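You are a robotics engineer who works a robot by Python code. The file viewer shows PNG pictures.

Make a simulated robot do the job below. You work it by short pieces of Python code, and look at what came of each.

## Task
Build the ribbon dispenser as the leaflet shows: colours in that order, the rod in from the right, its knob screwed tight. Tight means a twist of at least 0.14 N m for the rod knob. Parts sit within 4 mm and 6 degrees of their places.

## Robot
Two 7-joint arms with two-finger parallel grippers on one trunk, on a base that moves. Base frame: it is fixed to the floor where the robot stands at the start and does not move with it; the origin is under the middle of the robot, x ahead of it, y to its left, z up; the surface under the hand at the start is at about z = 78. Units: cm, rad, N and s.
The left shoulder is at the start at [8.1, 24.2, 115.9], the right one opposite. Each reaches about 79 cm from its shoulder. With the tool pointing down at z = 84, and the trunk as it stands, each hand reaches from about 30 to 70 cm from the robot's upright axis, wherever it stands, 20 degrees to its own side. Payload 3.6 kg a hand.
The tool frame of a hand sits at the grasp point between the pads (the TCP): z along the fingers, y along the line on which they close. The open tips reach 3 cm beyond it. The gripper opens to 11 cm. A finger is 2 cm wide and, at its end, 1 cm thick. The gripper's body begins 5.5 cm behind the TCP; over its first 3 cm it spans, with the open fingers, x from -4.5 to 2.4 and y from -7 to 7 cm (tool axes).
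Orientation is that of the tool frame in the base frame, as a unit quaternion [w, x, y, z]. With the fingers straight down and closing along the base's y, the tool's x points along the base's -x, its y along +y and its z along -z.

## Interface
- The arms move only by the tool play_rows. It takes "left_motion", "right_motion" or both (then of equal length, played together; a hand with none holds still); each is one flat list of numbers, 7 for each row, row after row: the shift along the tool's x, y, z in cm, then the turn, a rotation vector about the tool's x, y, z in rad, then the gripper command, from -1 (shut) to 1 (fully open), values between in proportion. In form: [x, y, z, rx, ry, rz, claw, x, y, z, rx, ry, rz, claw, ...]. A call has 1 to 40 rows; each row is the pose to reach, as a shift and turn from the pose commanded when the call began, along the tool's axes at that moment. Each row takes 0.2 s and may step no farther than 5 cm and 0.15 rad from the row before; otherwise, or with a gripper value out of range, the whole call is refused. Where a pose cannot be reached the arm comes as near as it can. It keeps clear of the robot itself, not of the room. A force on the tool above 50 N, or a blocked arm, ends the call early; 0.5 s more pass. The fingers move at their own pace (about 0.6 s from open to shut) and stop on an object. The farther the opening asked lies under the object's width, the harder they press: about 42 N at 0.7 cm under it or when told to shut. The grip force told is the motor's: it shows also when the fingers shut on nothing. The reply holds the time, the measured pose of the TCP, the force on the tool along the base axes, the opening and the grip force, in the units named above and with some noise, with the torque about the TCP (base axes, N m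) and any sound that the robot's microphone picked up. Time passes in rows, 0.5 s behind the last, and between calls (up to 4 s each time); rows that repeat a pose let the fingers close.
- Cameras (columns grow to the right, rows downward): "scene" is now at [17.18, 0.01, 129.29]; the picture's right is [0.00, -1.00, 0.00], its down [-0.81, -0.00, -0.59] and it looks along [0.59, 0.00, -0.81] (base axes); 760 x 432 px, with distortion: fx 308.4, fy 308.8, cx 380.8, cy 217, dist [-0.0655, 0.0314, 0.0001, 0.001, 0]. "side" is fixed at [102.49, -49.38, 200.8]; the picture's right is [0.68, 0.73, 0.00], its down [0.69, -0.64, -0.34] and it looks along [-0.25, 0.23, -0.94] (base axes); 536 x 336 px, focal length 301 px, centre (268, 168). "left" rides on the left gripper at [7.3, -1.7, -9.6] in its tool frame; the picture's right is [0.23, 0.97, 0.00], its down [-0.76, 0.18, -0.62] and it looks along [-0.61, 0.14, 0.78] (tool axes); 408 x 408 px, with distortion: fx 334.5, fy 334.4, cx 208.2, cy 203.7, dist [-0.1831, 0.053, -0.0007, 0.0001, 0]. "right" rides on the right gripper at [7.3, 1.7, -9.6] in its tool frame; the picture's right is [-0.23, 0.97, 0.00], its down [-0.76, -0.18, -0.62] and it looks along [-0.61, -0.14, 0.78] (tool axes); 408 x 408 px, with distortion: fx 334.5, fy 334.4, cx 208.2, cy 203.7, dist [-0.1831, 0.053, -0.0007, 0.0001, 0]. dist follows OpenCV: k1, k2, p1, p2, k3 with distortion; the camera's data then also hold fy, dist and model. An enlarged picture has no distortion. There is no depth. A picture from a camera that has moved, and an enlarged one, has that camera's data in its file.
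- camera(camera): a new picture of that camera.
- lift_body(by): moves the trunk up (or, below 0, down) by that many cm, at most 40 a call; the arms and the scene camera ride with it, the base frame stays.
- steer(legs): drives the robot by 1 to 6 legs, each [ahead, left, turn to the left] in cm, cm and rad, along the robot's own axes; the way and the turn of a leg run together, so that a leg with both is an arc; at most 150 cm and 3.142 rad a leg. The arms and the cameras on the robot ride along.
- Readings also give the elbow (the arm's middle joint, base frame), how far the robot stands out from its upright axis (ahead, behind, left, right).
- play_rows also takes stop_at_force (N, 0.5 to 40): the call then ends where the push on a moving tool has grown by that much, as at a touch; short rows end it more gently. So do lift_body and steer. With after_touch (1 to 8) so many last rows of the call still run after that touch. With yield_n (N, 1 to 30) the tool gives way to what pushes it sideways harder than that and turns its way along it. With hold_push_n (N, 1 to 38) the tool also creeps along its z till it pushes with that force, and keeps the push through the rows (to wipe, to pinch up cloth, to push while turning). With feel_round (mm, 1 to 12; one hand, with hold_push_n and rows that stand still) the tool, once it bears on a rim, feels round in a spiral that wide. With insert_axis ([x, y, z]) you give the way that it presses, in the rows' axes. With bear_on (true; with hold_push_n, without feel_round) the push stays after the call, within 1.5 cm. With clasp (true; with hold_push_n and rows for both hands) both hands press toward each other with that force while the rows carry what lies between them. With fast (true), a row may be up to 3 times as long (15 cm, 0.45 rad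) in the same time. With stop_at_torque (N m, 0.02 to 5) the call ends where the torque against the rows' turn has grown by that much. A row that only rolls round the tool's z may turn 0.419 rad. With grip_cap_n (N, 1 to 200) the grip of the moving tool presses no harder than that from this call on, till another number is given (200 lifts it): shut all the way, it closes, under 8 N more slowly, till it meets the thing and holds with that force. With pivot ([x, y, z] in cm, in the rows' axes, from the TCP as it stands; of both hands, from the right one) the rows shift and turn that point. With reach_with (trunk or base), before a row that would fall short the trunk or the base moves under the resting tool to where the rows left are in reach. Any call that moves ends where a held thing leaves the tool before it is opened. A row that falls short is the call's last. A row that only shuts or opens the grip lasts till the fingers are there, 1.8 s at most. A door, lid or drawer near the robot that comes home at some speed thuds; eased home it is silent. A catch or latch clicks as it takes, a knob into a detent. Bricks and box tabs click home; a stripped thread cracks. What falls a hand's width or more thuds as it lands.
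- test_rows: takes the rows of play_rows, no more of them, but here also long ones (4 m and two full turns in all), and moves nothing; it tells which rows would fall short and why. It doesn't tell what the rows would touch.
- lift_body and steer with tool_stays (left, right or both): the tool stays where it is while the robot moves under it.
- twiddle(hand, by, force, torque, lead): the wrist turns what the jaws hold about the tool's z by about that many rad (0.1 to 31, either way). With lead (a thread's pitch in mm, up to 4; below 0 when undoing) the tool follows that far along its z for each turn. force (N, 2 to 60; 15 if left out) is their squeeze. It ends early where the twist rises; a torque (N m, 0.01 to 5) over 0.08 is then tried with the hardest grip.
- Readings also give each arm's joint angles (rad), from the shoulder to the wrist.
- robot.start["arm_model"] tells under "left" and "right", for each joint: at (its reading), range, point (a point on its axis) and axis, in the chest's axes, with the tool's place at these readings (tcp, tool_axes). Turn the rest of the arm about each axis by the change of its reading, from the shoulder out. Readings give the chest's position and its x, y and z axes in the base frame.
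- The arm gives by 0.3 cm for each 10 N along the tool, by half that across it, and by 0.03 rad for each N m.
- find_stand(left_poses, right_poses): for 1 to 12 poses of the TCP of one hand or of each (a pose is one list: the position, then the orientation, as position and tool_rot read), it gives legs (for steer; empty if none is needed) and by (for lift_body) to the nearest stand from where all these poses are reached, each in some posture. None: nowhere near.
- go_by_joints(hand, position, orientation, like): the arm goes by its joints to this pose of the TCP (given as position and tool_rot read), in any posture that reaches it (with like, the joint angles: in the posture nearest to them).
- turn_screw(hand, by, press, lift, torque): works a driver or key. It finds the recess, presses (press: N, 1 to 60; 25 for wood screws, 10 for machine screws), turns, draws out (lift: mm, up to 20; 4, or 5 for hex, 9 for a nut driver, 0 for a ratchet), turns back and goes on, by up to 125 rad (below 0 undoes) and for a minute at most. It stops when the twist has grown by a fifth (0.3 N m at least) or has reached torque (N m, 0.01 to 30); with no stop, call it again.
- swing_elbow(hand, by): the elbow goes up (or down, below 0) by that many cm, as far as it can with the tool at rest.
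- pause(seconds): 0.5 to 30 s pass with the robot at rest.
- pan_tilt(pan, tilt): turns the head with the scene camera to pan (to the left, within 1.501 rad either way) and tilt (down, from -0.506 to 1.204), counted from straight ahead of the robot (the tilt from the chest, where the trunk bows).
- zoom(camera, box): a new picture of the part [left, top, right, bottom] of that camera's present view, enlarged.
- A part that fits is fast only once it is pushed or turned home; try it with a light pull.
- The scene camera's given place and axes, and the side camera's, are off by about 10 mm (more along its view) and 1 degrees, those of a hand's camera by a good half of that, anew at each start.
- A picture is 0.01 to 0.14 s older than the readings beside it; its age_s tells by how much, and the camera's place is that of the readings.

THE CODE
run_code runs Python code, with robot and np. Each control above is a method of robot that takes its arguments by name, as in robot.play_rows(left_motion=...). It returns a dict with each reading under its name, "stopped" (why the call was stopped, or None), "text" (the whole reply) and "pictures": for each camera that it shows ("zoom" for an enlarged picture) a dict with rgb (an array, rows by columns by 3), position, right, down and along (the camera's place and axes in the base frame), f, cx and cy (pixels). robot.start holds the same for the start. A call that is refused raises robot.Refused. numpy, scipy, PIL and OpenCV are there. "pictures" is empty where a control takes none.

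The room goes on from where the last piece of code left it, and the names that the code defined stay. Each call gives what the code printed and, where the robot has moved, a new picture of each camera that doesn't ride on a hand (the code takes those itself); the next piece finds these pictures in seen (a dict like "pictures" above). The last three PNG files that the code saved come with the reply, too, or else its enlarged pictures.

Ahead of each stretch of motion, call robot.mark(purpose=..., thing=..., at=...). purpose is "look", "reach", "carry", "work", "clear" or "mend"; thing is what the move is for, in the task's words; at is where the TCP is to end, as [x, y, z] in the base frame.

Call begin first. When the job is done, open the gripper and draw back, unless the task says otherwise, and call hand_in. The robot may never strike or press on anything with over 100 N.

Request:
begin()

```text
The code runs in /workdir/runs/start0.
time_s: 0.0
left_position: [42.26, 19.24, 106.89]
left_tool_rot: [0.001, 0.0, 1.0, 0.001]
left_ft_force: [-0.9, 0.0, 0.5]
left_torque: [0.02, 0.0, 0.0]
left_opening: 11.02
left_gripper_force: 0.0
left_joint angles: [2.016, 0.841, -1.553, 2.065, 2.534, -2.066, 1.939]
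left_elbow: [30.49, 45.55, 122.18]
right_position: [40.86, -24.22, 103.83]
right_tool_rot: [-0.001, -0.001, 1.0, 0.0]
right_ft_force: [-0.6, 0.2, 0.2]
right_torque: [0.02, -0.03, -0.03]
right_opening: 11.0
right_gripper_force: 0.2
right_joint angles: [1.904, 1.019, -1.513, 2.162, -2.094, 2.077, -2.69]
right_elbow: [26.54, -49.26, 119.17]
trunk travel left (down, up): [-27.5, 48.8]
robot x, y, heading: [-0.31, 0.08, 0.004]
stands out: [47.8, 27.0, 51.7, 55.5]
chest position: [6.23, -0.02, 116.06]
chest axes: [[0.9852, 0.0, -0.1713], [0.0, 1.0, 0.0], [0.1713, 0.0, 0.9852]]
head pan, tilt: [0.002, 0.944]
at 0 s; pictures: scene, side
```

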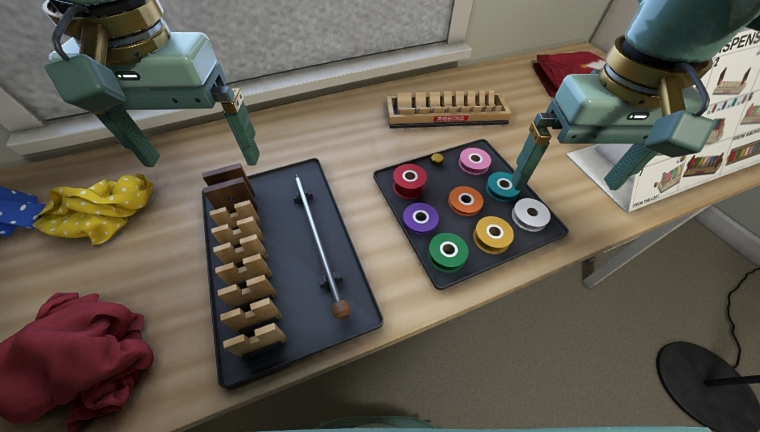

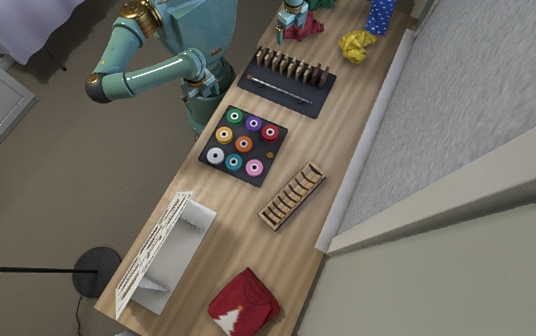

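```python
from PIL import Image
import cv2, json
print(robot.start.keys())
print({k:(v if k!='rgb' else v.shape) for k,v in robot.start['pictures']['scene'].items()})
def save(p,name):
    Image.fromarray(np.asarray(p['rgb']).astype(np.uint8)).save(name)
def zoom(cam,box,name):
    r=robot.zoom(camera=cam,box=box); p=r['pictures']['zoom']; save(p,name); print(name,p['rgb'].shape); return p
z1=zoom('scene',[600,10,760,220],'z1.png')
z2=zoom('scene',[370,70,530,150],'z2.png')
z3=zoom('scene',[170,140,400,400],'z3.png')
print({k:(v if k!='rgb' else v.shape) for k,v in z1.items()})
```

```text
dict_keys(['stopped', 'text', 'time_s', 'left_position', 'left_tool_rot', 'left_ft_force', 'left_torque', 'left_opening', 'left_gripper_force', 'left_joint angles', 'left_elbow', 'right_position', 'right_tool_rot', 'right_ft_force', 'right_torque', 'right_opening', 'right_gripper_force', 'right_joint angles', 'right_elbow', 'trunk travel left (down, up)', 'robot x, y, heading', 'stands out', 'chest position', 'chest axes', 'head pan, tilt', 'pictures', 'arm_model'])
{'position': array([1.7180e+01, 1.0000e-02, 1.2929e+02]), 'right': array([ 0.002, -1.   ,  0.   ]), 'down': array([-0.8106, -0.0016, -0.5856]), 'along': array([ 0.5856,  0.0012, -0.8106]), 'f': 308.4, 'cx': 380.8, 'cy': 217.0, 'fy': 308.8, 'dist': array([-0.0655,  0.0314,  0.0001,  0.001 ,  0.    ]), 'model': 'radial', 'age_s': 0.035, 'rgb': (432, 760, 3)}
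z1.png (434, 760, 3)
z2.png (434, 760, 3)
z3.png (434, 760, 3)
{'position': array([1.7180e+01, 1.0000e-02, 1.2929e+02]), 'right': array([ 0.002, -1.   ,  0.   ]), 'down': array([-0.8106, -0.0016, -0.5856]), 'along': array([ 0.5856,  0.0012, -0.8106]), 'f': 617.6, 'cx': -33.1, 'cy': 428.0, 'age_s': 0.035, 'rgb': (434, 760, 3)}
at 0 s; pictures: z1.png, z2.png, z3.png
```

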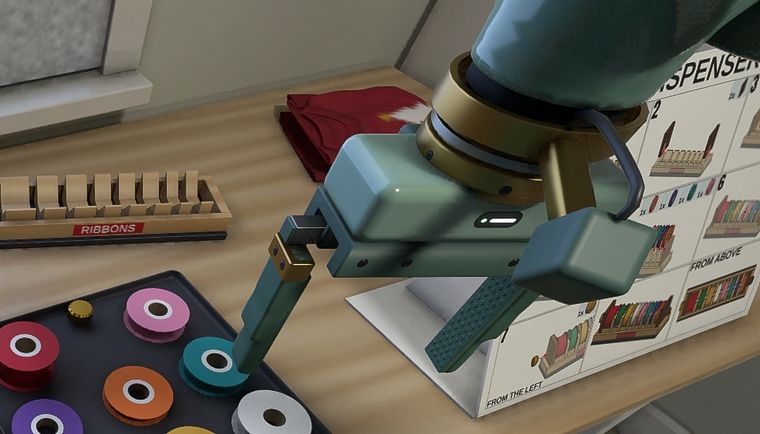

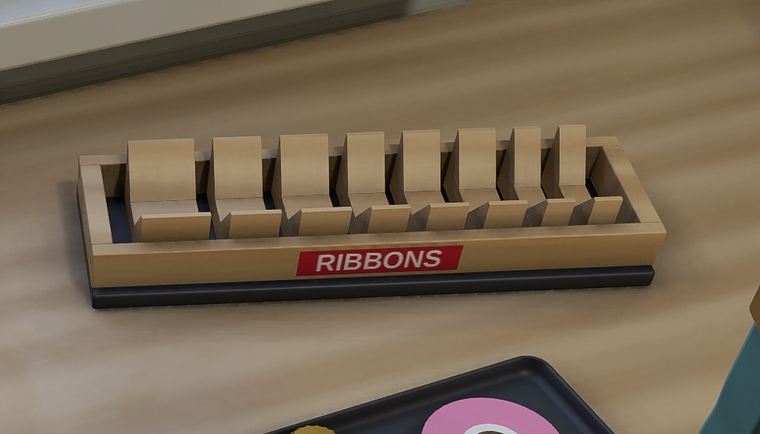

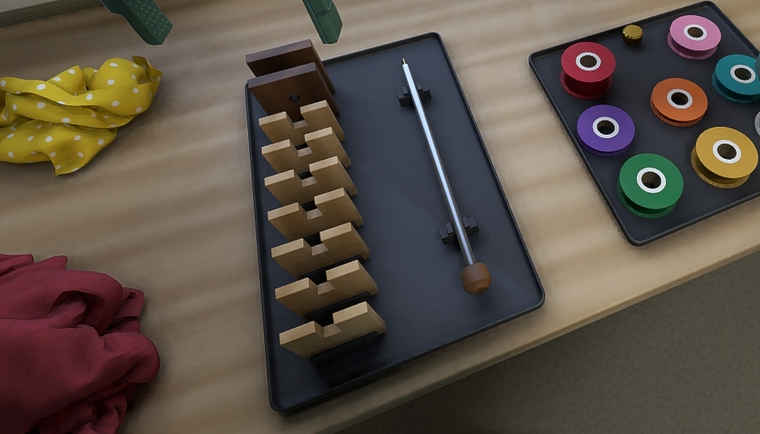

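```python
def cam(c,name=None):
    r=robot.camera(camera=c); p=r['pictures'][c]
    if name: save(p,name)
    return p
pl=cam('left','l0.png'); pr=cam('right','r0.png')
s1=zoom('side',[190,30,350,240],'s1.png')
print(robot.start['arm_model'])
```

```text
s1.png (336, 536, 3)
{'left': {'at': [2.01516, 0.84055, -1.55317, 2.06472, 2.53457, -2.06612, 1.93889], 'range': [[-1.15192, 2.96706], [-0.40143, 2.56563], [-2.56563, 2.56563], [0.03491, 2.51327], [-2.86234, 2.86234], [-2.86234, 2.86234], [-3.00197, 3.00197]], 'point': [[1.93, 17.37, 0.02], [1.93, 24.17, 0.02], [7.57, 31.15, 2.7], [22.66, 45.47, 9.95], [27.89, 37.8, 12.63], [33.76, 19.38, 15.77], [34.7, 19.38, 10.35]], 'axis': [[0.0, -1.0, 0.0], [-0.4303, 0.0, 0.9027], [-0.6022, -0.745, -0.287], [0.4421, -0.0118, -0.8969], [-0.2998, 0.9405, -0.1602], [-0.8819, 0.311, 0.3542], [-0.1714, 0.0002, 0.9852]], 'slides': [False, False, False, False, False, False, False], 'tcp': [37.01, 19.37, -2.95], 'tool_axes': [[-0.9852, -0.0007, -0.1714], [-0.0007, 1.0, -0.0003], [0.1714, -0.0002, -0.9852]]}, 'right': {'at': [1.90398, 1.01875, -1.51303, 2.16246, -2.09492, 2.07747, -2.68955], 'range': [[-1.15192, 2.96706], [-0.40143, 2.56563], [-2.56563, 2.56563], [0.03491, 2.51327], [-2.86234, 2.86234], [-2.86234, 2.86234], [-3.00197, 3.00197]], 'point': [[1.93, -17.37, 0.02], [1.93, -24.17, 0.02], [6.57, -32.14, 1.63], [19.68, -49.21, 6.35], [25.61, -42.04, 8.97], [32.94, -24.23, 12.51], [33.88, -24.23, 7.09]], 'axis': [[0.0, -1.0, 0.0], [0.3276, 0.0, -0.9448], [0.4954, -0.8515, 0.1718], [-0.3735, -0.0302, 0.9272], [0.3746, 0.9094, 0.1805], [-0.2871, 0.7789, -0.5576], [0.1712, 0.0, -0.9852]], 'slides': [False, False, False, False, False, False, False], 'tcp': [36.19, -24.23, -6.21], 'tool_axes': [[-0.9852, -0.0001, -0.1712], [-0.0001, 1.0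, -0.0001], [0.1712, 0.0, -0.9852]]}}
at 0 s; pictures: l0.png, r0.png, s1.png
```

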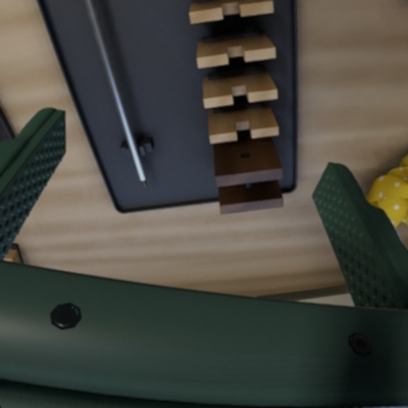

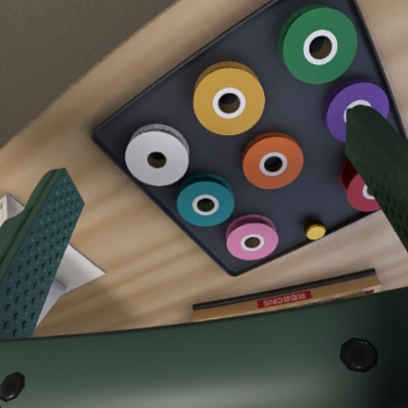

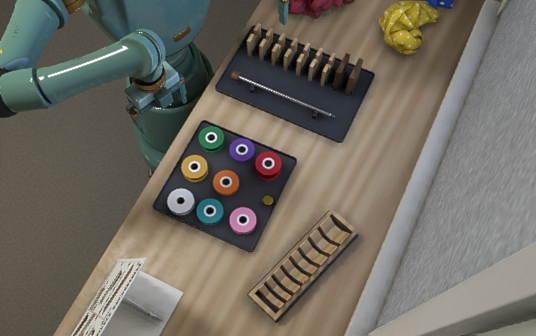

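```python
from scipy.spatial.transform import Rotation as Rot
np.set_printoptions(precision=2,suppress=True,linewidth=150)
def ray(p,u,v):
    f=p['f']; fy=p.get('fy',f)
    if 'dist' in p and p['dist'] is not None:
        K=np.array([[f,0,p['cx']],[0,fy,p['cy']],[0,0,1.]])
        xy=cv2.undistortPointsIter(np.array([[[u,v]]],float),K,np.array(p['dist'],float),None,None,(3,100,1e-9))[0,0]
    else: xy=np.array([(u-p['cx'])/f,(v-p['cy'])/fy])
    d=xy[0]*np.array(p['right'])+xy[1]*np.array(p['down'])+np.array(p['along'])
    return np.array(p['position'],float),d/np.linalg.norm(d)
def onz(p,u,v,z):
    o,d=ray(p,u,v); return o+d*(z-o[2])/d[2]
def proj(p,X):
    X=np.atleast_2d(X)-np.array(p['position'])
    c=np.stack([X@np.array(p['right']),X@np.array(p['down']),X@np.array(p['along'])],1)
    x=c[:,0]/c[:,2]; y=c[:,1]/c[:,2]
    if 'dist' in p and p['dist'] is not None:
        k1,k2,p1,p2,k3=p['dist']; r2=x*x+y*y; s=1+k1*r2+k2*r2*r2+k3*r2**3
        x,y=x*s+2*p1*x*y+p2*(r2+2*x*x), y*s+p1*(r2+2*y*y)+2*p2*x*y
    return np.stack([p['f']*x+p['cx'],p.get('fy',p['f'])*y+p['cy']],1)
def tri(*obs):
    A=np.zeros((3,3));b=np.zeros(3);rs=[]
    for p,u,v in obs:
        o,d=ray(p,u,v);M=np.eye(3)-np.outer(d,d);A+=M;b+=M@o;rs.append((o,M))
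    X=np.linalg.solve(A,b); return X,[round(float(np.linalg.norm(M@(X-o))),2) for o,M in rs]
S0=robot.start['pictures']['scene']; SD0=robot.start['pictures']['side']
for n,(u,v) in dict(edge1=(230,410),edge2=(600,240),edge3=(750,180),box_fl=(389,127),box_fr=(509,124),leaf1=(630,211),leaf2=(567,154),leaf3=(758,169),tray1=(221,391),tray2=(383,325),tray3=(319,158),t2a=(439,290),t2b=(570,232),t2c=(486,139),t2d=(373,173),back1=(200,123),back2=(580,42)).items():
    print(n,onz(S0,u,v,78))
for n,a,b in [('green',(449,249),(320,47)),('yellow',(494,233),(229,102)),('white',(532,212),(157,159)),('orange',(465,199),(273,164)),('pink',(475,158),(252,242)),('teal',(505,184),(206,205)),('knob',(437,157),(316,232))]:
    print(n,tri((S0,*a),(pr,*b)))
print('rod tip',tri((S0,297,176),(pl,146,186)))
```

```text
edge1 [19.86 21.82 78.  ]
edge2 [ 48.68 -43.59  78.  ]
edge3 [ 64.94 -85.02  78.  ]
box_fl [83.26 -1.99 78.  ]
box_fr [ 84.93 -34.09  78.  ]
leaf1 [ 55.93 -53.27  78.  ]
leaf2 [ 73.48 -45.78  78.  ]
leaf3 [ 68.45 -89.22  78.  ]
tray1 [22.26 23.85 78.  ]
tray2 [32.31 -0.31 78.  ]
tray3 [71.61 14.93 78.  ]
t2a [ 38.42 -10.19  78.  ]
t2b [ 50.58 -38.13  78.  ]
t2c [ 78.72 -26.59  78.  ]
t2d [66.65  1.9  78.  ]
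back1 [85.6 49.3 78. ]
back2 [133.43 -72.69  78.  ]
green (array([ 44.36, -12.98,  79.86]), [1.25, 1.25])
yellow (array([ 48.99, -22.94,  78.03]), [1.33, 1.33])
white (array([ 55.51, -33.54,  76.  ]), [1.59, 1.59])
orange (array([ 60.11, -19.18,  75.02]), [1.11, 1.11])
pink (array([ 76.29, -24.63,  72.72]), [0.73, 0.73])
teal (array([ 66.04, -30.13,  73.63]), [1.03, 1.03])
knob (array([ 73.97, -13.99,  75.2 ]), [0.7, 0.7])
rod tip (array([56.85, 15.83, 87.2 ]), [0.14, 0.14])
at 0 s; pictures: none, as the robot has not moved
```

```python
a=zoom('scene',[630,130,760,205],'z1.png')
a=zoom('scene',[650,60,760,135],'z2.png')
a=zoom('side',[250,155,335,235],'z3.png')
```

```text
z1.png (434, 760, 3)
z2.png (434, 760, 3)
z3.png (336, 536, 3)
at 0 s; pictures: z1.png, z2.png, z3.png
```

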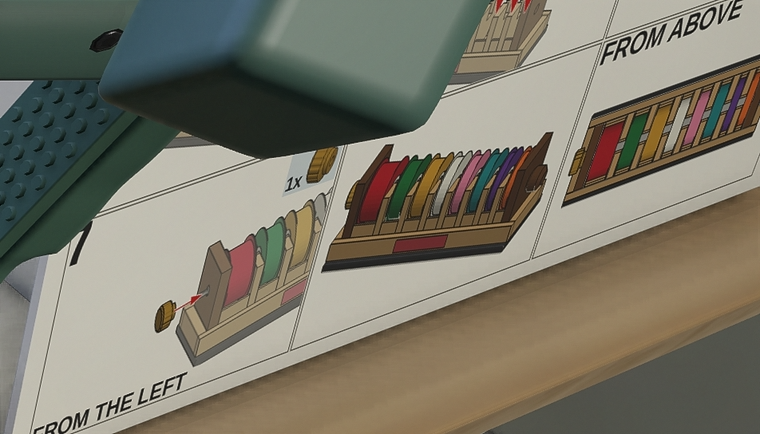

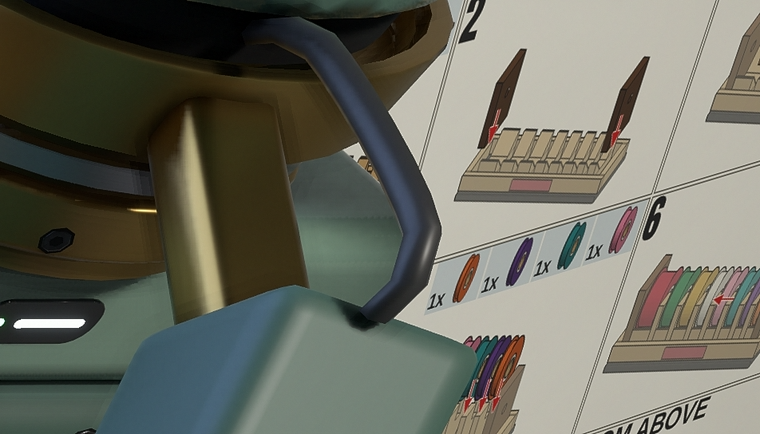

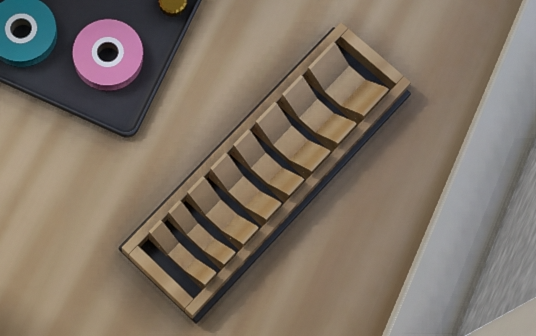

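```python
zA=zoom('scene',[180,155,310,240],'z1.png')
zB=zoom('scene',[190,265,360,370],'z2.png')
zC=zoom('scene',[375,135,565,285],'z3.png')
```

```text
z1.png (434, 760, 3)
z2.png (434, 760, 3)
z3.png (434, 760, 3)
at 0 s; pictures: z1.png, z2.png, z3.png
```

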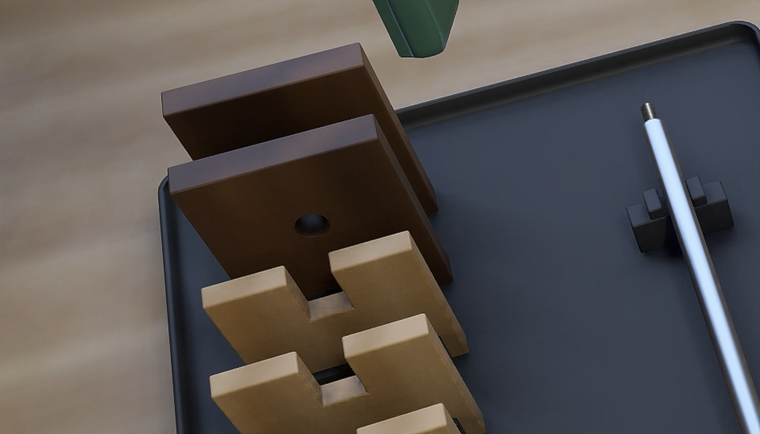

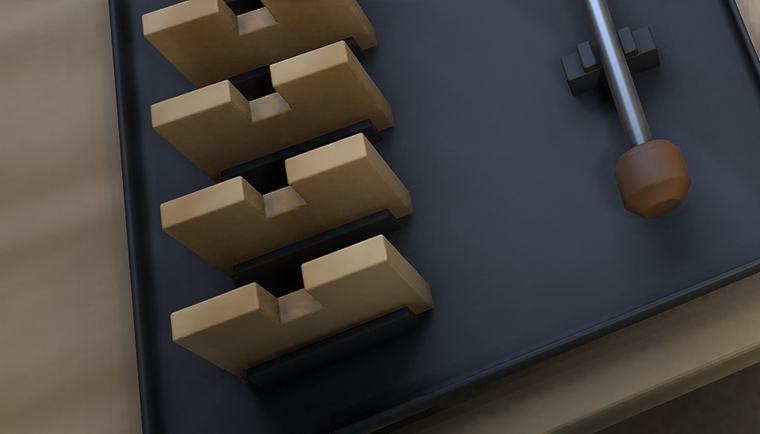

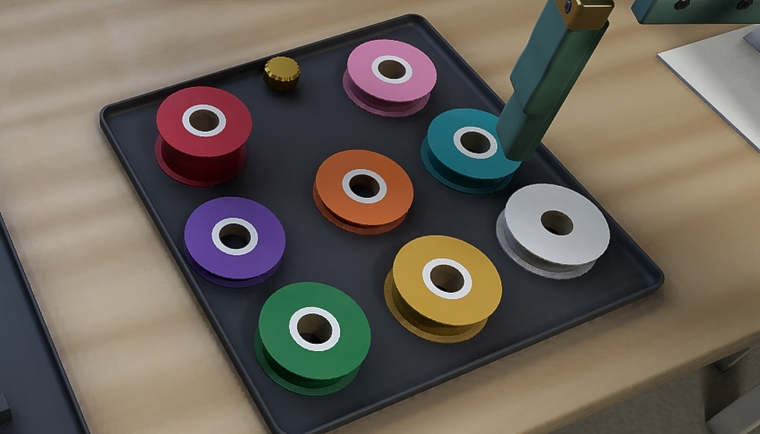

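```python
zL1=zoom('left',[180,90,310,220],'z1.png')
zL2=zoom('left',[105,120,180,195],'z2.png')
zR1=zoom('right',[215,180,345,310],'z3.png')
```

```text
z1.png (408, 408, 3)
z2.png (408, 408, 3)
z3.png (408, 408, 3)
at 0 s; pictures: z1.png, z2.png, z3.png
```

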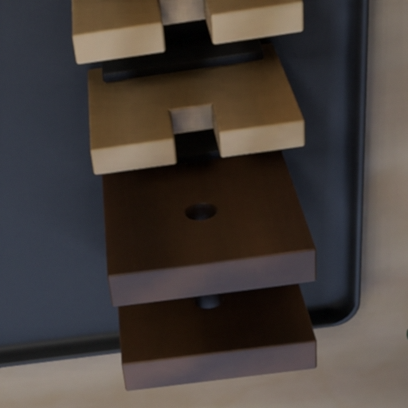

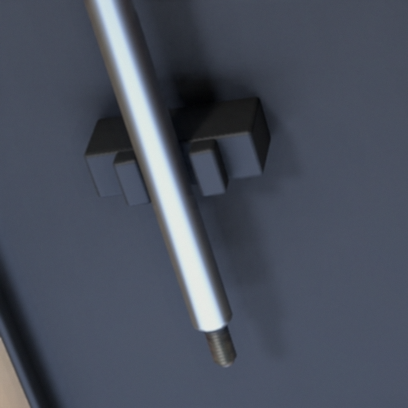

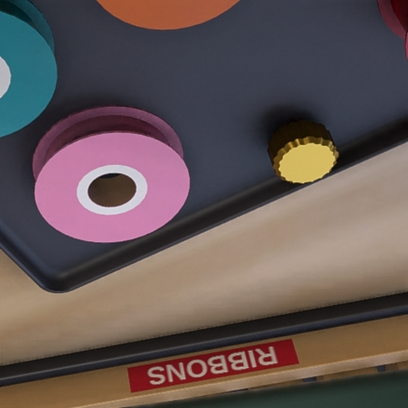

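```python
a=zoom('side',[70,0,300,170],'z1.png')
a=zoom('scene',[180,330,560,432],'z2.png')
a=zoom('side',[60,150,300,336],'z3.png')
dn=[0,0,1,0]
print(robot.find_stand(left_poses=[[88,-4,88]+dn,[88,-32,88]+dn])['text'])
print(robot.find_stand(left_poses=[[88,-4,88]+dn],right_poses=[[88,-32,88]+dn])['text'])
```

```text
z1.png (336, 536, 3)
z2.png (434, 760, 3)
z3.png (336, 536, 3)
legs: [[30.0, -37.5, 0.0], [0.0, 0.0, -0.262]]
by: 0.0
legs: [[30.0, -30.0, 0.0]]
by: 0.0
at 0 s; pictures: scene, side, z1.png, z2.png, z3.png
```

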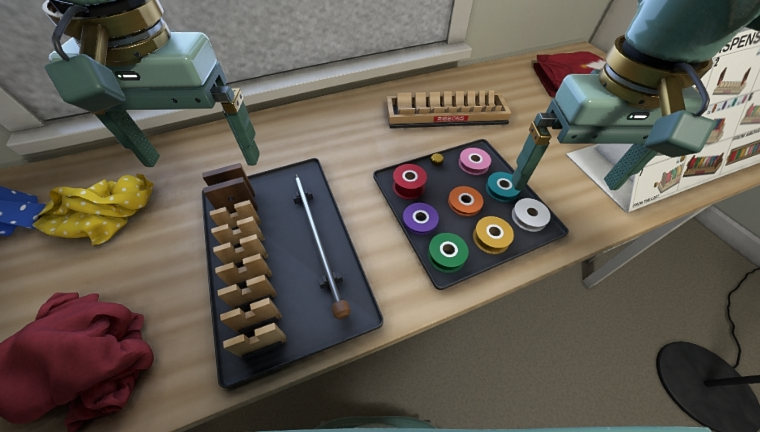

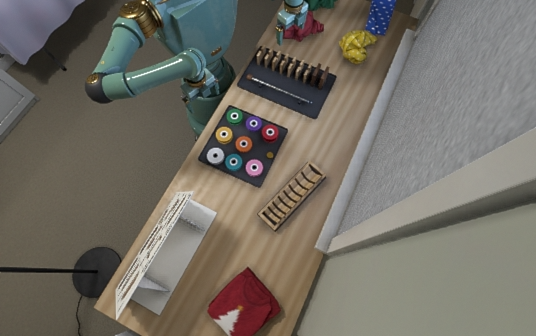

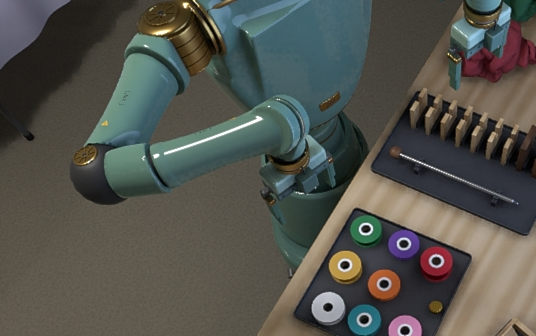

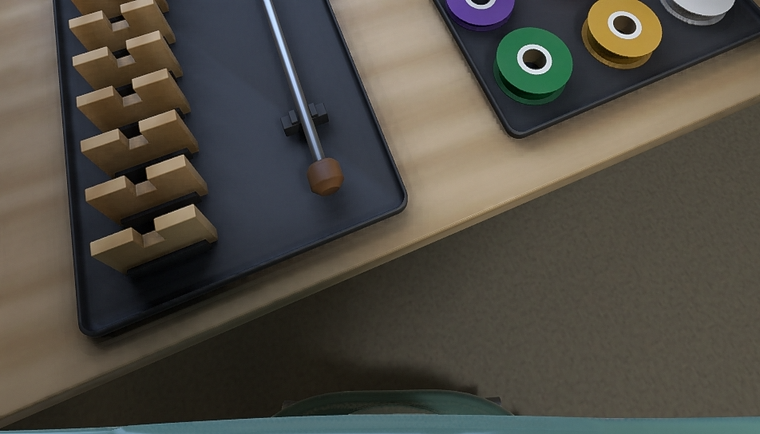

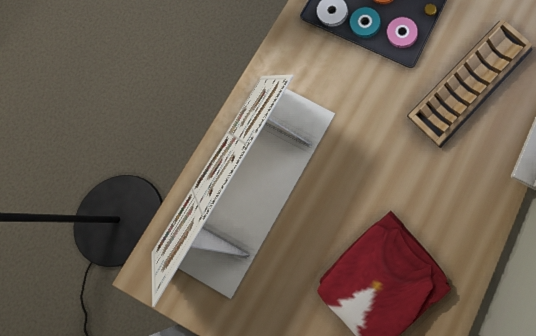

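```python
from PIL import ImageDraw
zb=zoom('side',[140,40,270,150],'z1.png')
def overlay(p,polys,name,scale=2,cols=None,w=1):
    im=Image.fromarray(p['rgb'].astype(np.uint8)).resize((p['rgb'].shape[1]*scale,p['rgb'].shape[0]*scale),Image.BICUBIC); d=ImageDraw.Draw(im)
    for i,P in enumerate(polys):
        uv=(proj(p,np.array(P,float))+0.5)*scale
        c=(cols or ['red','yellow','cyan','magenta','lime','white','orange','blue'])[i%(len(cols) if cols else 8)]
        if len(uv)==1: d.ellipse([uv[0,0]-2,uv[0,1]-2,uv[0,0]+2,uv[0,1]+2],outline=c)
        else: d.line([tuple(q) for q in uv],fill=c,width=w)
    im.save(name)
t=np.linspace(0,2*np.pi,60)
circ=lambda c,r:np.stack([c[0]+r*np.cos(t),c[1]+r*np.sin(t),c[2]+0*t],1)
overlay(zb,[circ((0,0,78),13),circ((0,0,60),15),circ((0,0,25),25),[(19.86,21.82,78),(48.68,-43.59,78)],[(0,0,0),(0,0,130)],circ((0,0,95),15)],'z1.png')
```

```text
z1.png (336, 536, 3)
at 0 s; pictures: z1.png
```

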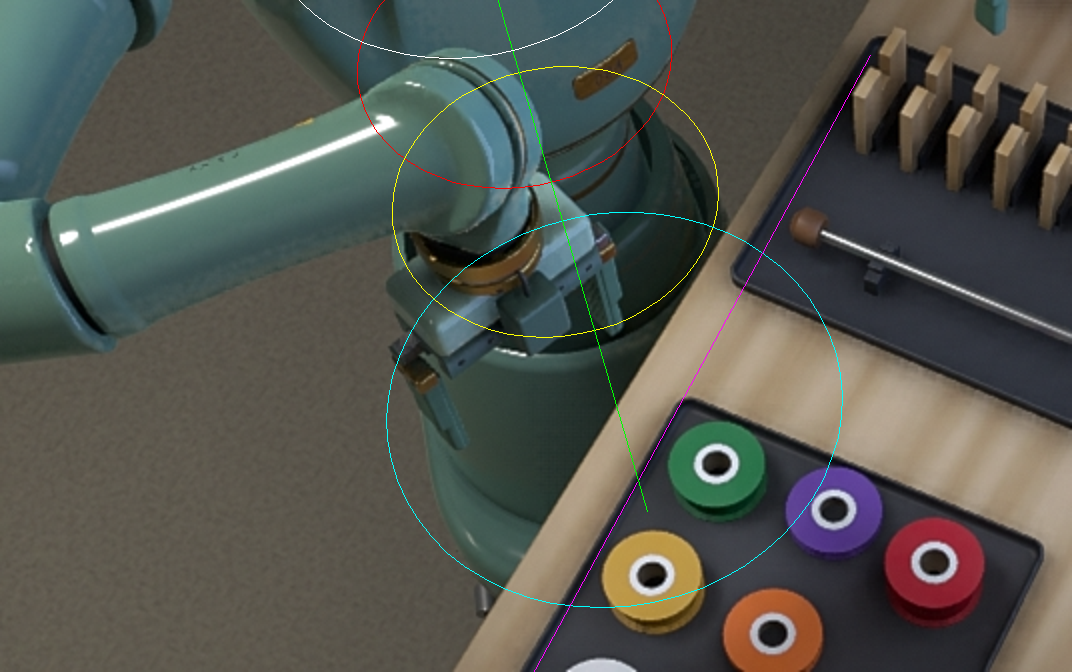

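```python
zS1=zoom('side',[185,105,305,185],'z1.png')
zS2=zoom('side',[235,40,345,115],'z2.png')
zR2=zoom('right',[100,0,400,300],'z3.png')
```

```text
z1.png (336, 536, 3)
z2.png (336, 536, 3)
z3.png (408, 408, 3)
at 0 s; pictures: z1.png, z2.png, z3.png
```

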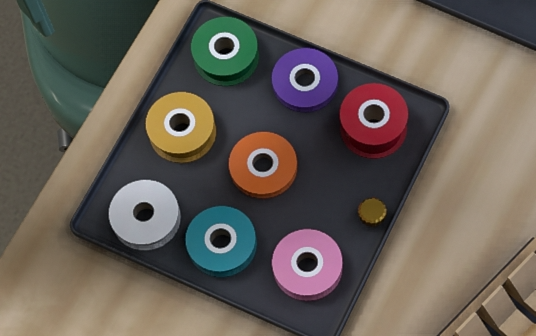

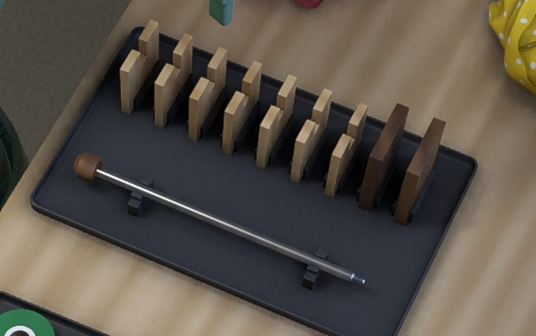

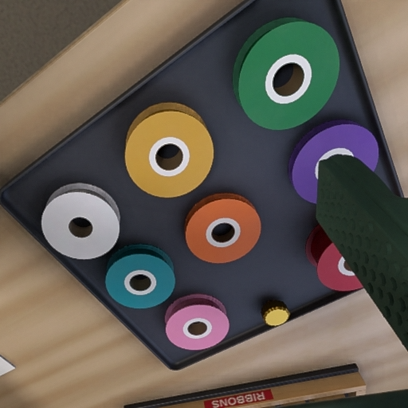

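```python
zF1=zoom('scene',[120,95,280,185],'z1.png')
zF2=zoom('scene',[495,120,655,210],'z2.png')
a=zoom('left',[0,70,130,200],'a1.png'); b=zoom('left',[280,130,408,258],'a2.png')
c=zoom('right',[0,130,130,260],'a3.png'); d=zoom('right',[280,70,408,198],'a4.png')
zFl=(a,b); zFr=(c,d)
Image.fromarray(np.vstack([np.hstack([a['rgb'],b['rgb']]),np.hstack([c['rgb'],d['rgb']])]).astype(np.uint8)).save('z3.png')
import os
for f in ['a1.png','a2.png','a3.png','a4.png']: os.remove(f)
```

```text
z1.png (434, 760, 3)
z2.png (434, 760, 3)
a1.png (408, 408, 3)
a2.png (408, 408, 3)
a3.png (408, 408, 3)
a4.png (408, 408, 3)
at 0 s; pictures: z1.png, z2.png, z3.png
```

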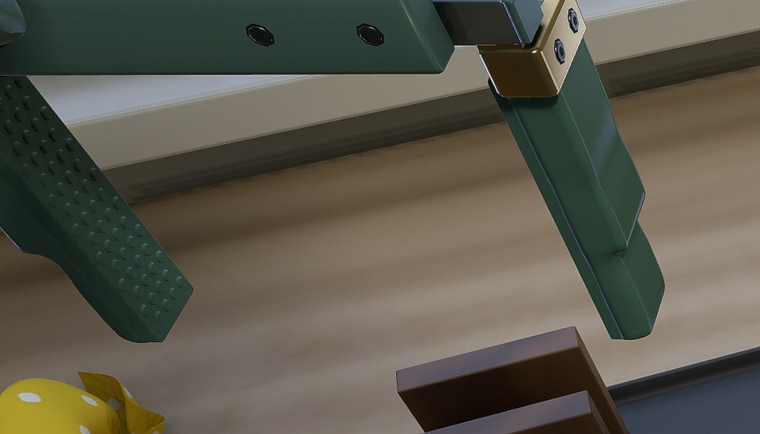

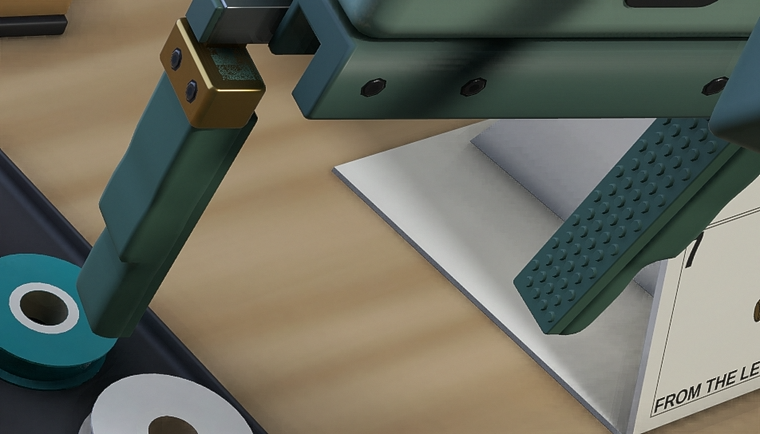

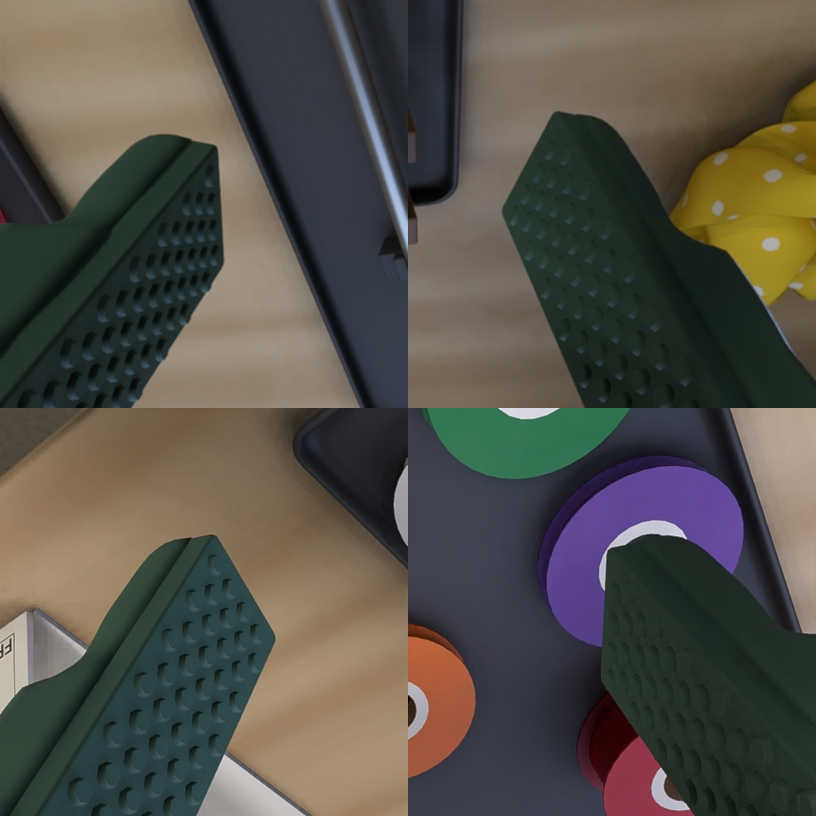

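```python
from scipy.optimize import least_squares
def q2R(q): return Rot.from_quat([q[1],q[2],q[3],q[0]]).as_matrix()
def R2q(R):
    q=Rot.from_matrix(R).as_quat(); return [float(q[3]),float(q[0]),float(q[1]),float(q[2])]
CAL={c:np.zeros(6) for c in ['scene','side','left','right']}
def corr(p,c,cal=None):
    e=(cal or CAL)[c]; R=np.stack([p['right'],p['down'],p['along']],1).astype(float)
    U,_,Vt=np.linalg.svd(R); R=U@Vt
    q=dict(p); q['position']=np.array(p['position'])+R@e[:3]; R2=R@Rot.from_rotvec(e[3:]).as_matrix()
    q['right'],q['down'],q['along']=R2[:,0],R2[:,1],R2[:,2]; return q
st=robot.start
TL0=(np.array(st['left_position']),q2R(st['left_tool_rot'])); TR0=(np.array(st['right_position']),q2R(st['right_tool_rot']))
# finger obs: (cam,pic,T,sx,sy,u,v)
FO=[('left',zFl[0],TL0,1,-1,217,146),('left',zFl[0],TL0,-1,-1,224,263),('left',zFl[1],TL0,1,1,148,111),('left',zFl[1],TL0,-1,1,94,212),
('right',zFr[0],TR0,1,-1,215,126),('right',zFr[0],TR0,-1,-1,276,230),('right',zFr[1],TR0,1,1,199,140),('right',zFr[1],TR0,-1,1,193,270),
('scene',zF1,TL0,1,1,163,342),('scene',zF1,TL0,-1,1,194,290),('scene',zF1,TL0,1,-1,611,338),('scene',zF2,TR0,1,-1,546,334),('scene',zF2,TR0,-1,-1,513,283),('scene',zF2,TR0,1,1,131,336)]
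OB={}
def add(c,p,d):
    for k,uv in d.items(): OB.setdefault(k,[]).append((c,p,uv))
add('scene',zC,dict(red=(203,119),pink=(391,68),teal=(475,143),orange=(364,186),purple=(234,236),green=(314,328),yellow=(447,278),white=(556,222),knob=(282,68)))
add('side',zS1,dict(red=(373.5,113),pink=(306.5,261),teal=(220,238),orange=(262.5,162),purple=(304.5,77),green=(224,45),yellow=(179.5,122),white=(143.5,211),knob=(372,210)))
add('right',zR2,dict(pink=(197,328),teal=(140,282),orange=(223,232),green=(288.5,78),yellow=(169.5,156.5),white=(80,227),knob=(277,316)))
add('scene',zA,dict(E2fl=(161,93),E2fr=(359,42),E2nr=(362,64),E2nl=(162,116),E1fl=(168,168),E1fr=(373,114),E1nr=(378,139),E1nl=(170,195),D1fl=(201,289),D1fr=(408,231),D1nr=(412,251),D1nl=(204,308),tip=(646,104)))
add('left',zL1,dict(E2nr=(122,361),E2nl=(316,341),E2fl=(317,367),E2fr=(125,390),E1nr=(108,275),E1nl=(315,249),E1fl=(316,280),E1fr=(112,306),D1nr=(90,149),D1nl=(303,120),D1fl=(305,146),D1fr=(94,175)))
add('left',zL2,dict(tip=(225,364)))
add('side',zS2,dict(tip=(365,282),E2fl=(446,122),E2nl=(434,119),E1fl=(409,107),E1nl=(397,104),D1fl=(368,106),D1nl=(359,103)))
PRI={'scene':[1,1,1.5,.0175,.0175,.0175],'side':[1,1,1.5,.0175,.0175,.0175],'left':[.5,.5,.7,.01,.01,.01],'right':[.5,.5,.7,.01,.01,.01]}
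def BA():
    cams=list(CAL); keys=[k for k in OB if len(OB[k])>1]
    X0=[tri(*[(corr(p,c),*uv) for c,p,uv in OB[k]])[0] for k in keys]
    x0=np.concatenate([np.concatenate([CAL[c] for c in cams]),[1.0,5.5,3.0],np.ravel(X0)])
    def res(x):
        cal={c:x[6*i:6*i+6] for i,c in enumerate(cams)}; w,h,l=x[24:27]; X=x[27:].reshape(-1,3); r=[]
        for c in cams: r+=list(cal[c]/PRI[c])
        r+=[(w-1)/.05,(h-5.5)/.05,(l-3)/.1]
        cache={}
        def cp(p,c):
            if id(p) not in cache: cache[id(p)]=corr(p,c,cal)
            return cache[id(p)]
        for c,p,T,sx,sy,u,v in FO: r+=list((proj(cp(p,c),T[0]+T[1]@[sx*w,sy*h,l])[0]-(u,v))/3)
        for k,P in zip(keys,X):
            for c,p,uv in OB[k]: r+=list((proj(cp(p,c),P)[0]-uv)/1.2)
        return np.array(r)
    s=least_squares(res,x0,loss='soft_l1',f_scale=2); x=s.x
    for i,c in enumerate(cams): CAL[c]=x[6*i:6*i+6]; print(c,x[6*i:6*i+3],np.degrees(x[6*i+3:6*i+6]))
    print('finger',x[24:27],'rms',np.sqrt(np.mean(s.fun[27:]**2)),'fingers res',s.fun[27:27+2*len(FO)]*3)
    return dict(zip(keys,x[27:].reshape(-1,3)))
P0=BA()
for k,v in P0.items(): print(k,v)
```

```text
scene [ 0.78  0.98 -0.28] [-0.48  1.07  0.6 ]
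side [0.35 0.04 1.54] [-0.31  0.08 -0.05]
left [0.04 0.04 0.6 ] [-0.32  0.65  0.81]
right [ 0.05 -0.38  1.47] [0.03 0.87 0.09]
finger [0.95 5.53 2.96] rms 0.30237910068942414 fingers res [ 0.32 -0.76 -0.52  0.84 -0.54  0.47  0.12 -0.45 -0.38  0.69  0.06 -0.38 -0.35 -0.29 -0.07 -0.43 -0.5  -0.34 -0.26 -1.75  0.15  1.61 -1.82  0.12
 -0.92 -1.82  0.93  1.86]
red [60.19 -7.96 81.84]
pink [ 67.05 -23.57  80.21]
teal [ 59.23 -28.31  80.12]
orange [ 55.64 -19.49  79.57]
purple [51.28 -9.66 79.59]
green [ 43.19 -13.81  80.88]
yellow [ 46.87 -23.08  80.85]
white [ 51.77 -32.09  80.22]
knob [ 67.4  -14.92  79.99]
E2fl [56.67 32.02 86.84]
E2fr [59.12 25.25 87.  ]
E2nr [57.69 24.73 87.2 ]
E2nl [55.51 31.57 86.83]
E1fl [52.91 30.53 86.92]
E1fr [55.48 23.86 86.92]
E1nr [54.28 23.41 86.86]
E1nl [51.75 30.09 86.83]
D1fl [49.04 29.08 84.87]
D1fr [51.6  22.36 84.9 ]
D1nr [50.68 22.01 84.9 ]
D1nl [48.14 28.65 84.95]
tip [61.86 16.13 80.59]
at 0 s; pictures: none, as the robot has not moved
```

```python
zBox=z2
zBoxS=zoom('side',[250,155,335,235],'z3.png')
add('scene',zBox,dict(Bfl=(92,256),Bfr=(666,232),Bbl=(78,156),Bbr=(618,136)))
add('side',zBoxS,dict(Bfl=(336,26),Bfr=(120,249),Bbl=(410,84),Bbr=(194,314)))
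P0=BA()
for k in ['Bfl','Bfr','Bbl','Bbr']: print(k,P0[k],tri(*[(corr(p,c),*uv) for c,p,uv in OB[k]])[1])
S0c=corr(S0,'scene'); SD0c=corr(SD0,'side')
for n,(u,v) in dict(edge1=(230,410),edge2=(600,240),edge3=(750,180),leaf1=(630,211),leaf2=(567,154),leaf3=(758,169),tray1=(221,391),tray2=(383,325),tray3=(319,158),t2a=(439,290),t2b=(570,232),t2c=(486,139),t2d=(373,173),back1=(200,123),back2=(580,42)).items():
    print(n,onz(S0c,u,v,78))
for n,(u,v) in dict(corner=(95,307),edge=(200,132),leafA=(217,213),leafB=(160,314),leafC=(116,317),cloth=(248,268),cloth2=(209,305),cloth3=(280,305),lamp=(0,269)).items(): print('side',n,onz(SD0c,u,v,78))
a=zoom('side',[100,180,230,330],'z1.png'); zLeafS=a
print(tri((S0c,758,27),(SD0c,117,290)))
```

```text
z3.png (336, 536, 3)
scene [ 0.82  0.86 -0.3 ] [-0.67  1.02  0.59]
side [ 0.19 -0.51  1.31] [-0.55  0.15 -0.03]
left [0.01 0.06 0.61] [-0.19  0.76  0.85]
right [ 0.05 -0.35  1.48] [0.2  0.86 0.06]
finger [0.95 5.53 2.96] rms 0.4866783427074376 fingers res [ 0.32 -0.75 -0.72  0.94 -0.57  0.44  0.19 -0.47 -0.32  0.63 -0.09 -0.33 -0.34 -0.22  0.04 -0.35 -0.28 -0.24 -0.21 -1.7  -0.28  1.74 -1.87  0.22
 -0.75 -1.81  0.71  1.91]
Bfl [81.01 -4.57 80.57] [0.24, 0.24]
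Bfr [ 82.8  -36.04  80.68] [0.07, 0.07]
Bbl [90.15 -4.   80.58] [0.0, 0.0]
Bbr [ 91.78 -35.47  80.76] [0.2, 0.2]
edge1 [18.77 20.32 78.  ]
edge2 [ 46.23 -45.21  78.  ]
edge3 [ 61.78 -87.01  78.  ]
leaf1 [ 53.26 -54.97  78.  ]
leaf2 [ 70.58 -47.6   78.  ]
leaf3 [ 65.2  -91.25  78.  ]
tray1 [21.18 22.26 78.  ]
tray2 [30.7  -1.84 78.  ]
tray3 [69.35 12.38 78.  ]
t2a [ 36.58 -11.75  78.  ]
t2b [ 48.18 -39.75  78.  ]
t2c [ 75.86 -28.59  78.  ]
t2d [64.4  -0.29 78.  ]
back1 [83.1  45.41 78.  ]
back2 [128.4  -74.69  78.  ]
side corner [  67.   -102.68   78.  ]
side edge [ 37.46 -29.67  78.  ]
side leafA [ 70.76 -47.49  78.  ]
side leafB [ 85.21 -86.58  78.  ]
side leafC [ 75.08 -98.89  78.  ]
side cloth [ 95.23 -52.41  78.  ]
side cloth2 [ 95.09 -71.58  78.  ]
side cloth3 [112.98 -52.4   78.  ]
side lamp [  30.82 -122.04   78.  ]
z1.png (336, 536, 3)
(array([ 78.21, -80.26, 103.61]), [4.62, 4.62])
at 0 s; pictures: z3.png, z1.png
```

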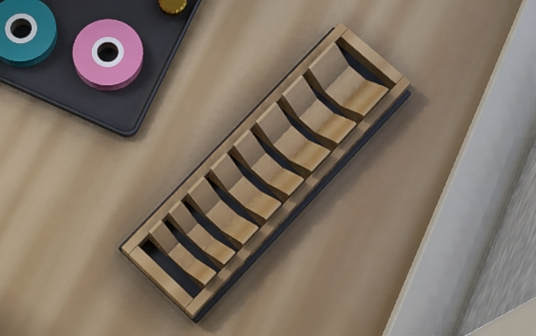

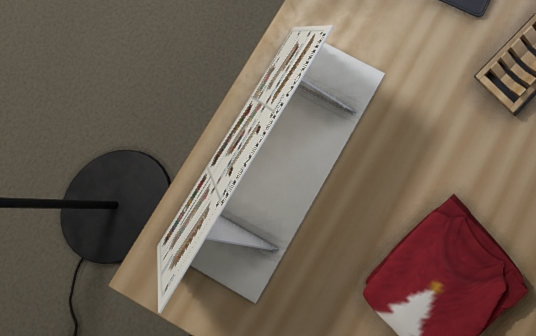

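```python
robot.mark(purpose='look',thing='leaflet',at=st['right_position'])
r=robot.pan_tilt(pan=-1.0,tilt=0.45); print(r['text'])
S1=cam('scene')
print({k:v for k,v in S1.items() if k!='rgb'})
```

```text
time_s: 1.7
left_position: [42.26, 19.24, 106.89]
left_tool_rot: [0.001, 0.0, 1.0, 0.001]
left_ft_force: [0.1, -0.2, 0.2]
left_torque: [0.0, -0.01, 0.06]
left_opening: 11.02
left_gripper_force: 0.1
left_joint angles: [2.016, 0.841, -1.553, 2.065, 2.534, -2.066, 1.939]
left_elbow: [30.49, 45.55, 122.18]
right_position: [40.86, -24.22, 103.83]
right_tool_rot: [-0.001, -0.001, 1.0, 0.0]
right_ft_force: [0.1, -0.2, -0.1]
right_torque: [-0.01, -0.01, -0.02]
right_opening: 11.0
right_gripper_force: 0.1
right_joint angles: [1.904, 1.019, -1.513, 2.162, -2.094, 2.077, -2.69]
right_elbow: [26.54, -49.26, 119.17]
trunk travel left (down, up): [-27.5, 48.8]
robot x, y, heading: [-0.31, 0.08, 0.004]
stands out: [47.8, 27.0, 51.7, 55.5]
chest position: [6.23, -0.02, 116.06]
chest axes: [[0.9852, 0.0, -0.1713], [0.0, 1.0, 0.0], [0.1713, 0.0, 0.9852]]
head pan, tilt: [-0.998, 0.45]
{'position': array([ 14.7 ,  -8.88, 134.02]), 'right': array([-0.84, -0.54,  0.  ]), 'down': array([-0.24,  0.37, -0.9 ]), 'along': array([ 0.49, -0.76, -0.44]), 'f': 308.4, 'cx': 380.8, 'cy': 217.0, 'fy': 308.8, 'dist': array([-0.07,  0.03,  0.  ,  0.  ,  0.  ]), 'model': 'radial', 'age_s': 0.036}
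at 2 s; pictures: scene, side
```

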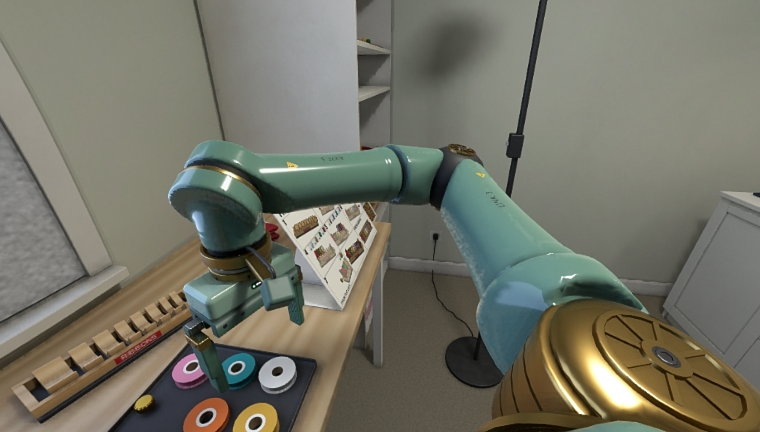

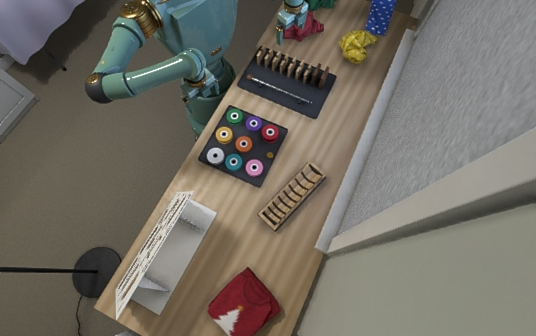

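```python
L1=zoom('scene',[265,195,390,266],'z1.png')
L2=zoom('scene',[265,245,390,316],'z2.png')
L3=zoom('scene',[5,280,215,425],'z3.png')
```

```text
z1.png (434, 760, 3)
z2.png (434, 760, 3)
z3.png (434, 760, 3)
at 2 s; pictures: z1.png, z2.png, z3.png
```

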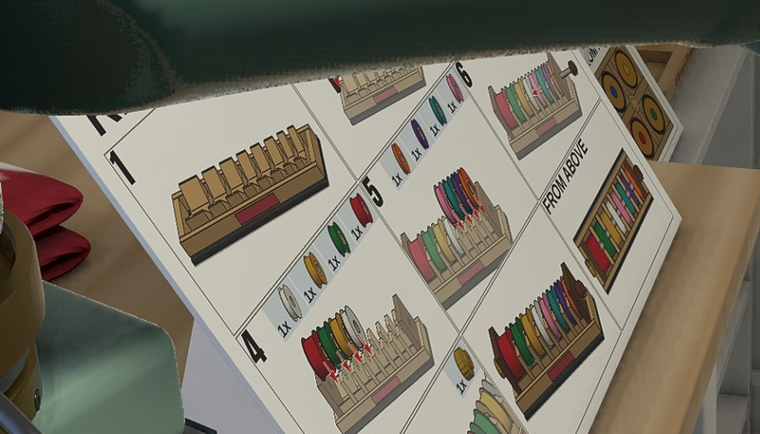

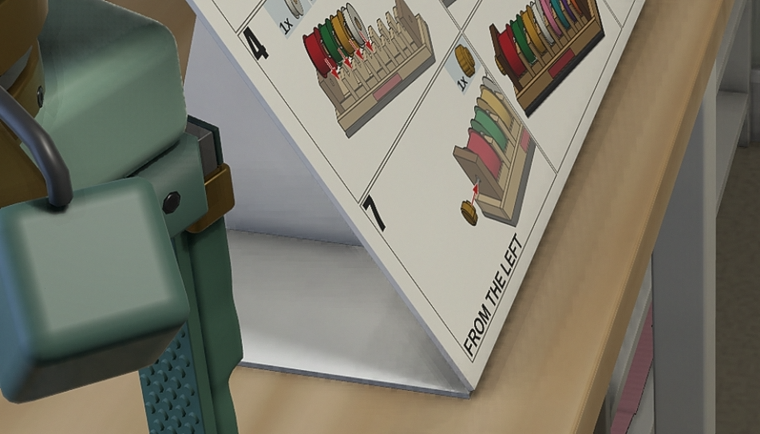

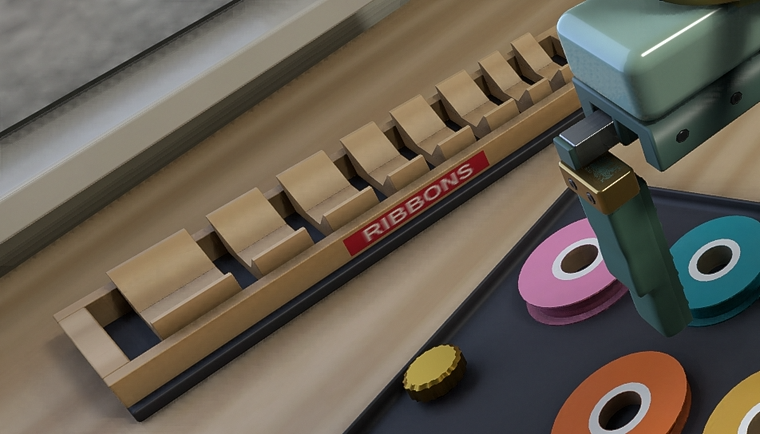

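```python
c1=corr(L1,'scene'); c2=corr(L2,'scene'); cs=corr(zLeafS,'side')
BL=onz(c2,472,390,78.2); BR=onz(c1,682,216,78.2); print(BL,BR,onz(cs,293,28,78.2),onz(cs,158,246,78.2))
# top-left: side ray with plane through the left edge seen in scene
o,d1=ray(c2,472,390); _,d2=ray(c1,48,115); nn=np.cross(d1,d2)
os_,ds=ray(cs,331,26); TLf=os_+ds*((o-os_)@nn)/(ds@nn); print('TL',TLf)
os_,ds=ray(cs,160,311); TRf=os_+ds*(TLf[2]-os_[2])/ds[2]; print('TR',TRf)
def rect(p,W=1260,H=None):
    H=int(W*np.linalg.norm(TLf-BL)/np.linalg.norm(BR-BL))
    a,b=np.meshgrid(np.linspace(0,1,W),np.linspace(1,0,H))
    X=BL+a.reshape(-1,1)*(BR-BL)+b.reshape(-1,1)*(TLf-BL)
    uv=proj(p,X).astype(np.float32)
    return cv2.remap(p['rgb'].astype(np.uint8),uv[:,0].reshape(H,W),uv[:,1].reshape(H,W),cv2.INTER_CUBIC)
A=rect(c1);B=rect(c2); m=A.sum(2)==0; A[m]=B[m]; Image.fromarray(A).save('z1.png')
```

```text
[ 52.69 -53.61  78.2 ] [ 67.06 -92.9   78.2 ] [ 52.63 -54.41  78.2 ] [ 67.34 -93.71  78.2 ]
TL [ 65.92 -48.93 102.03]
TR [ 80.95 -89.07 102.03]
at 2 s; pictures: z1.png
```

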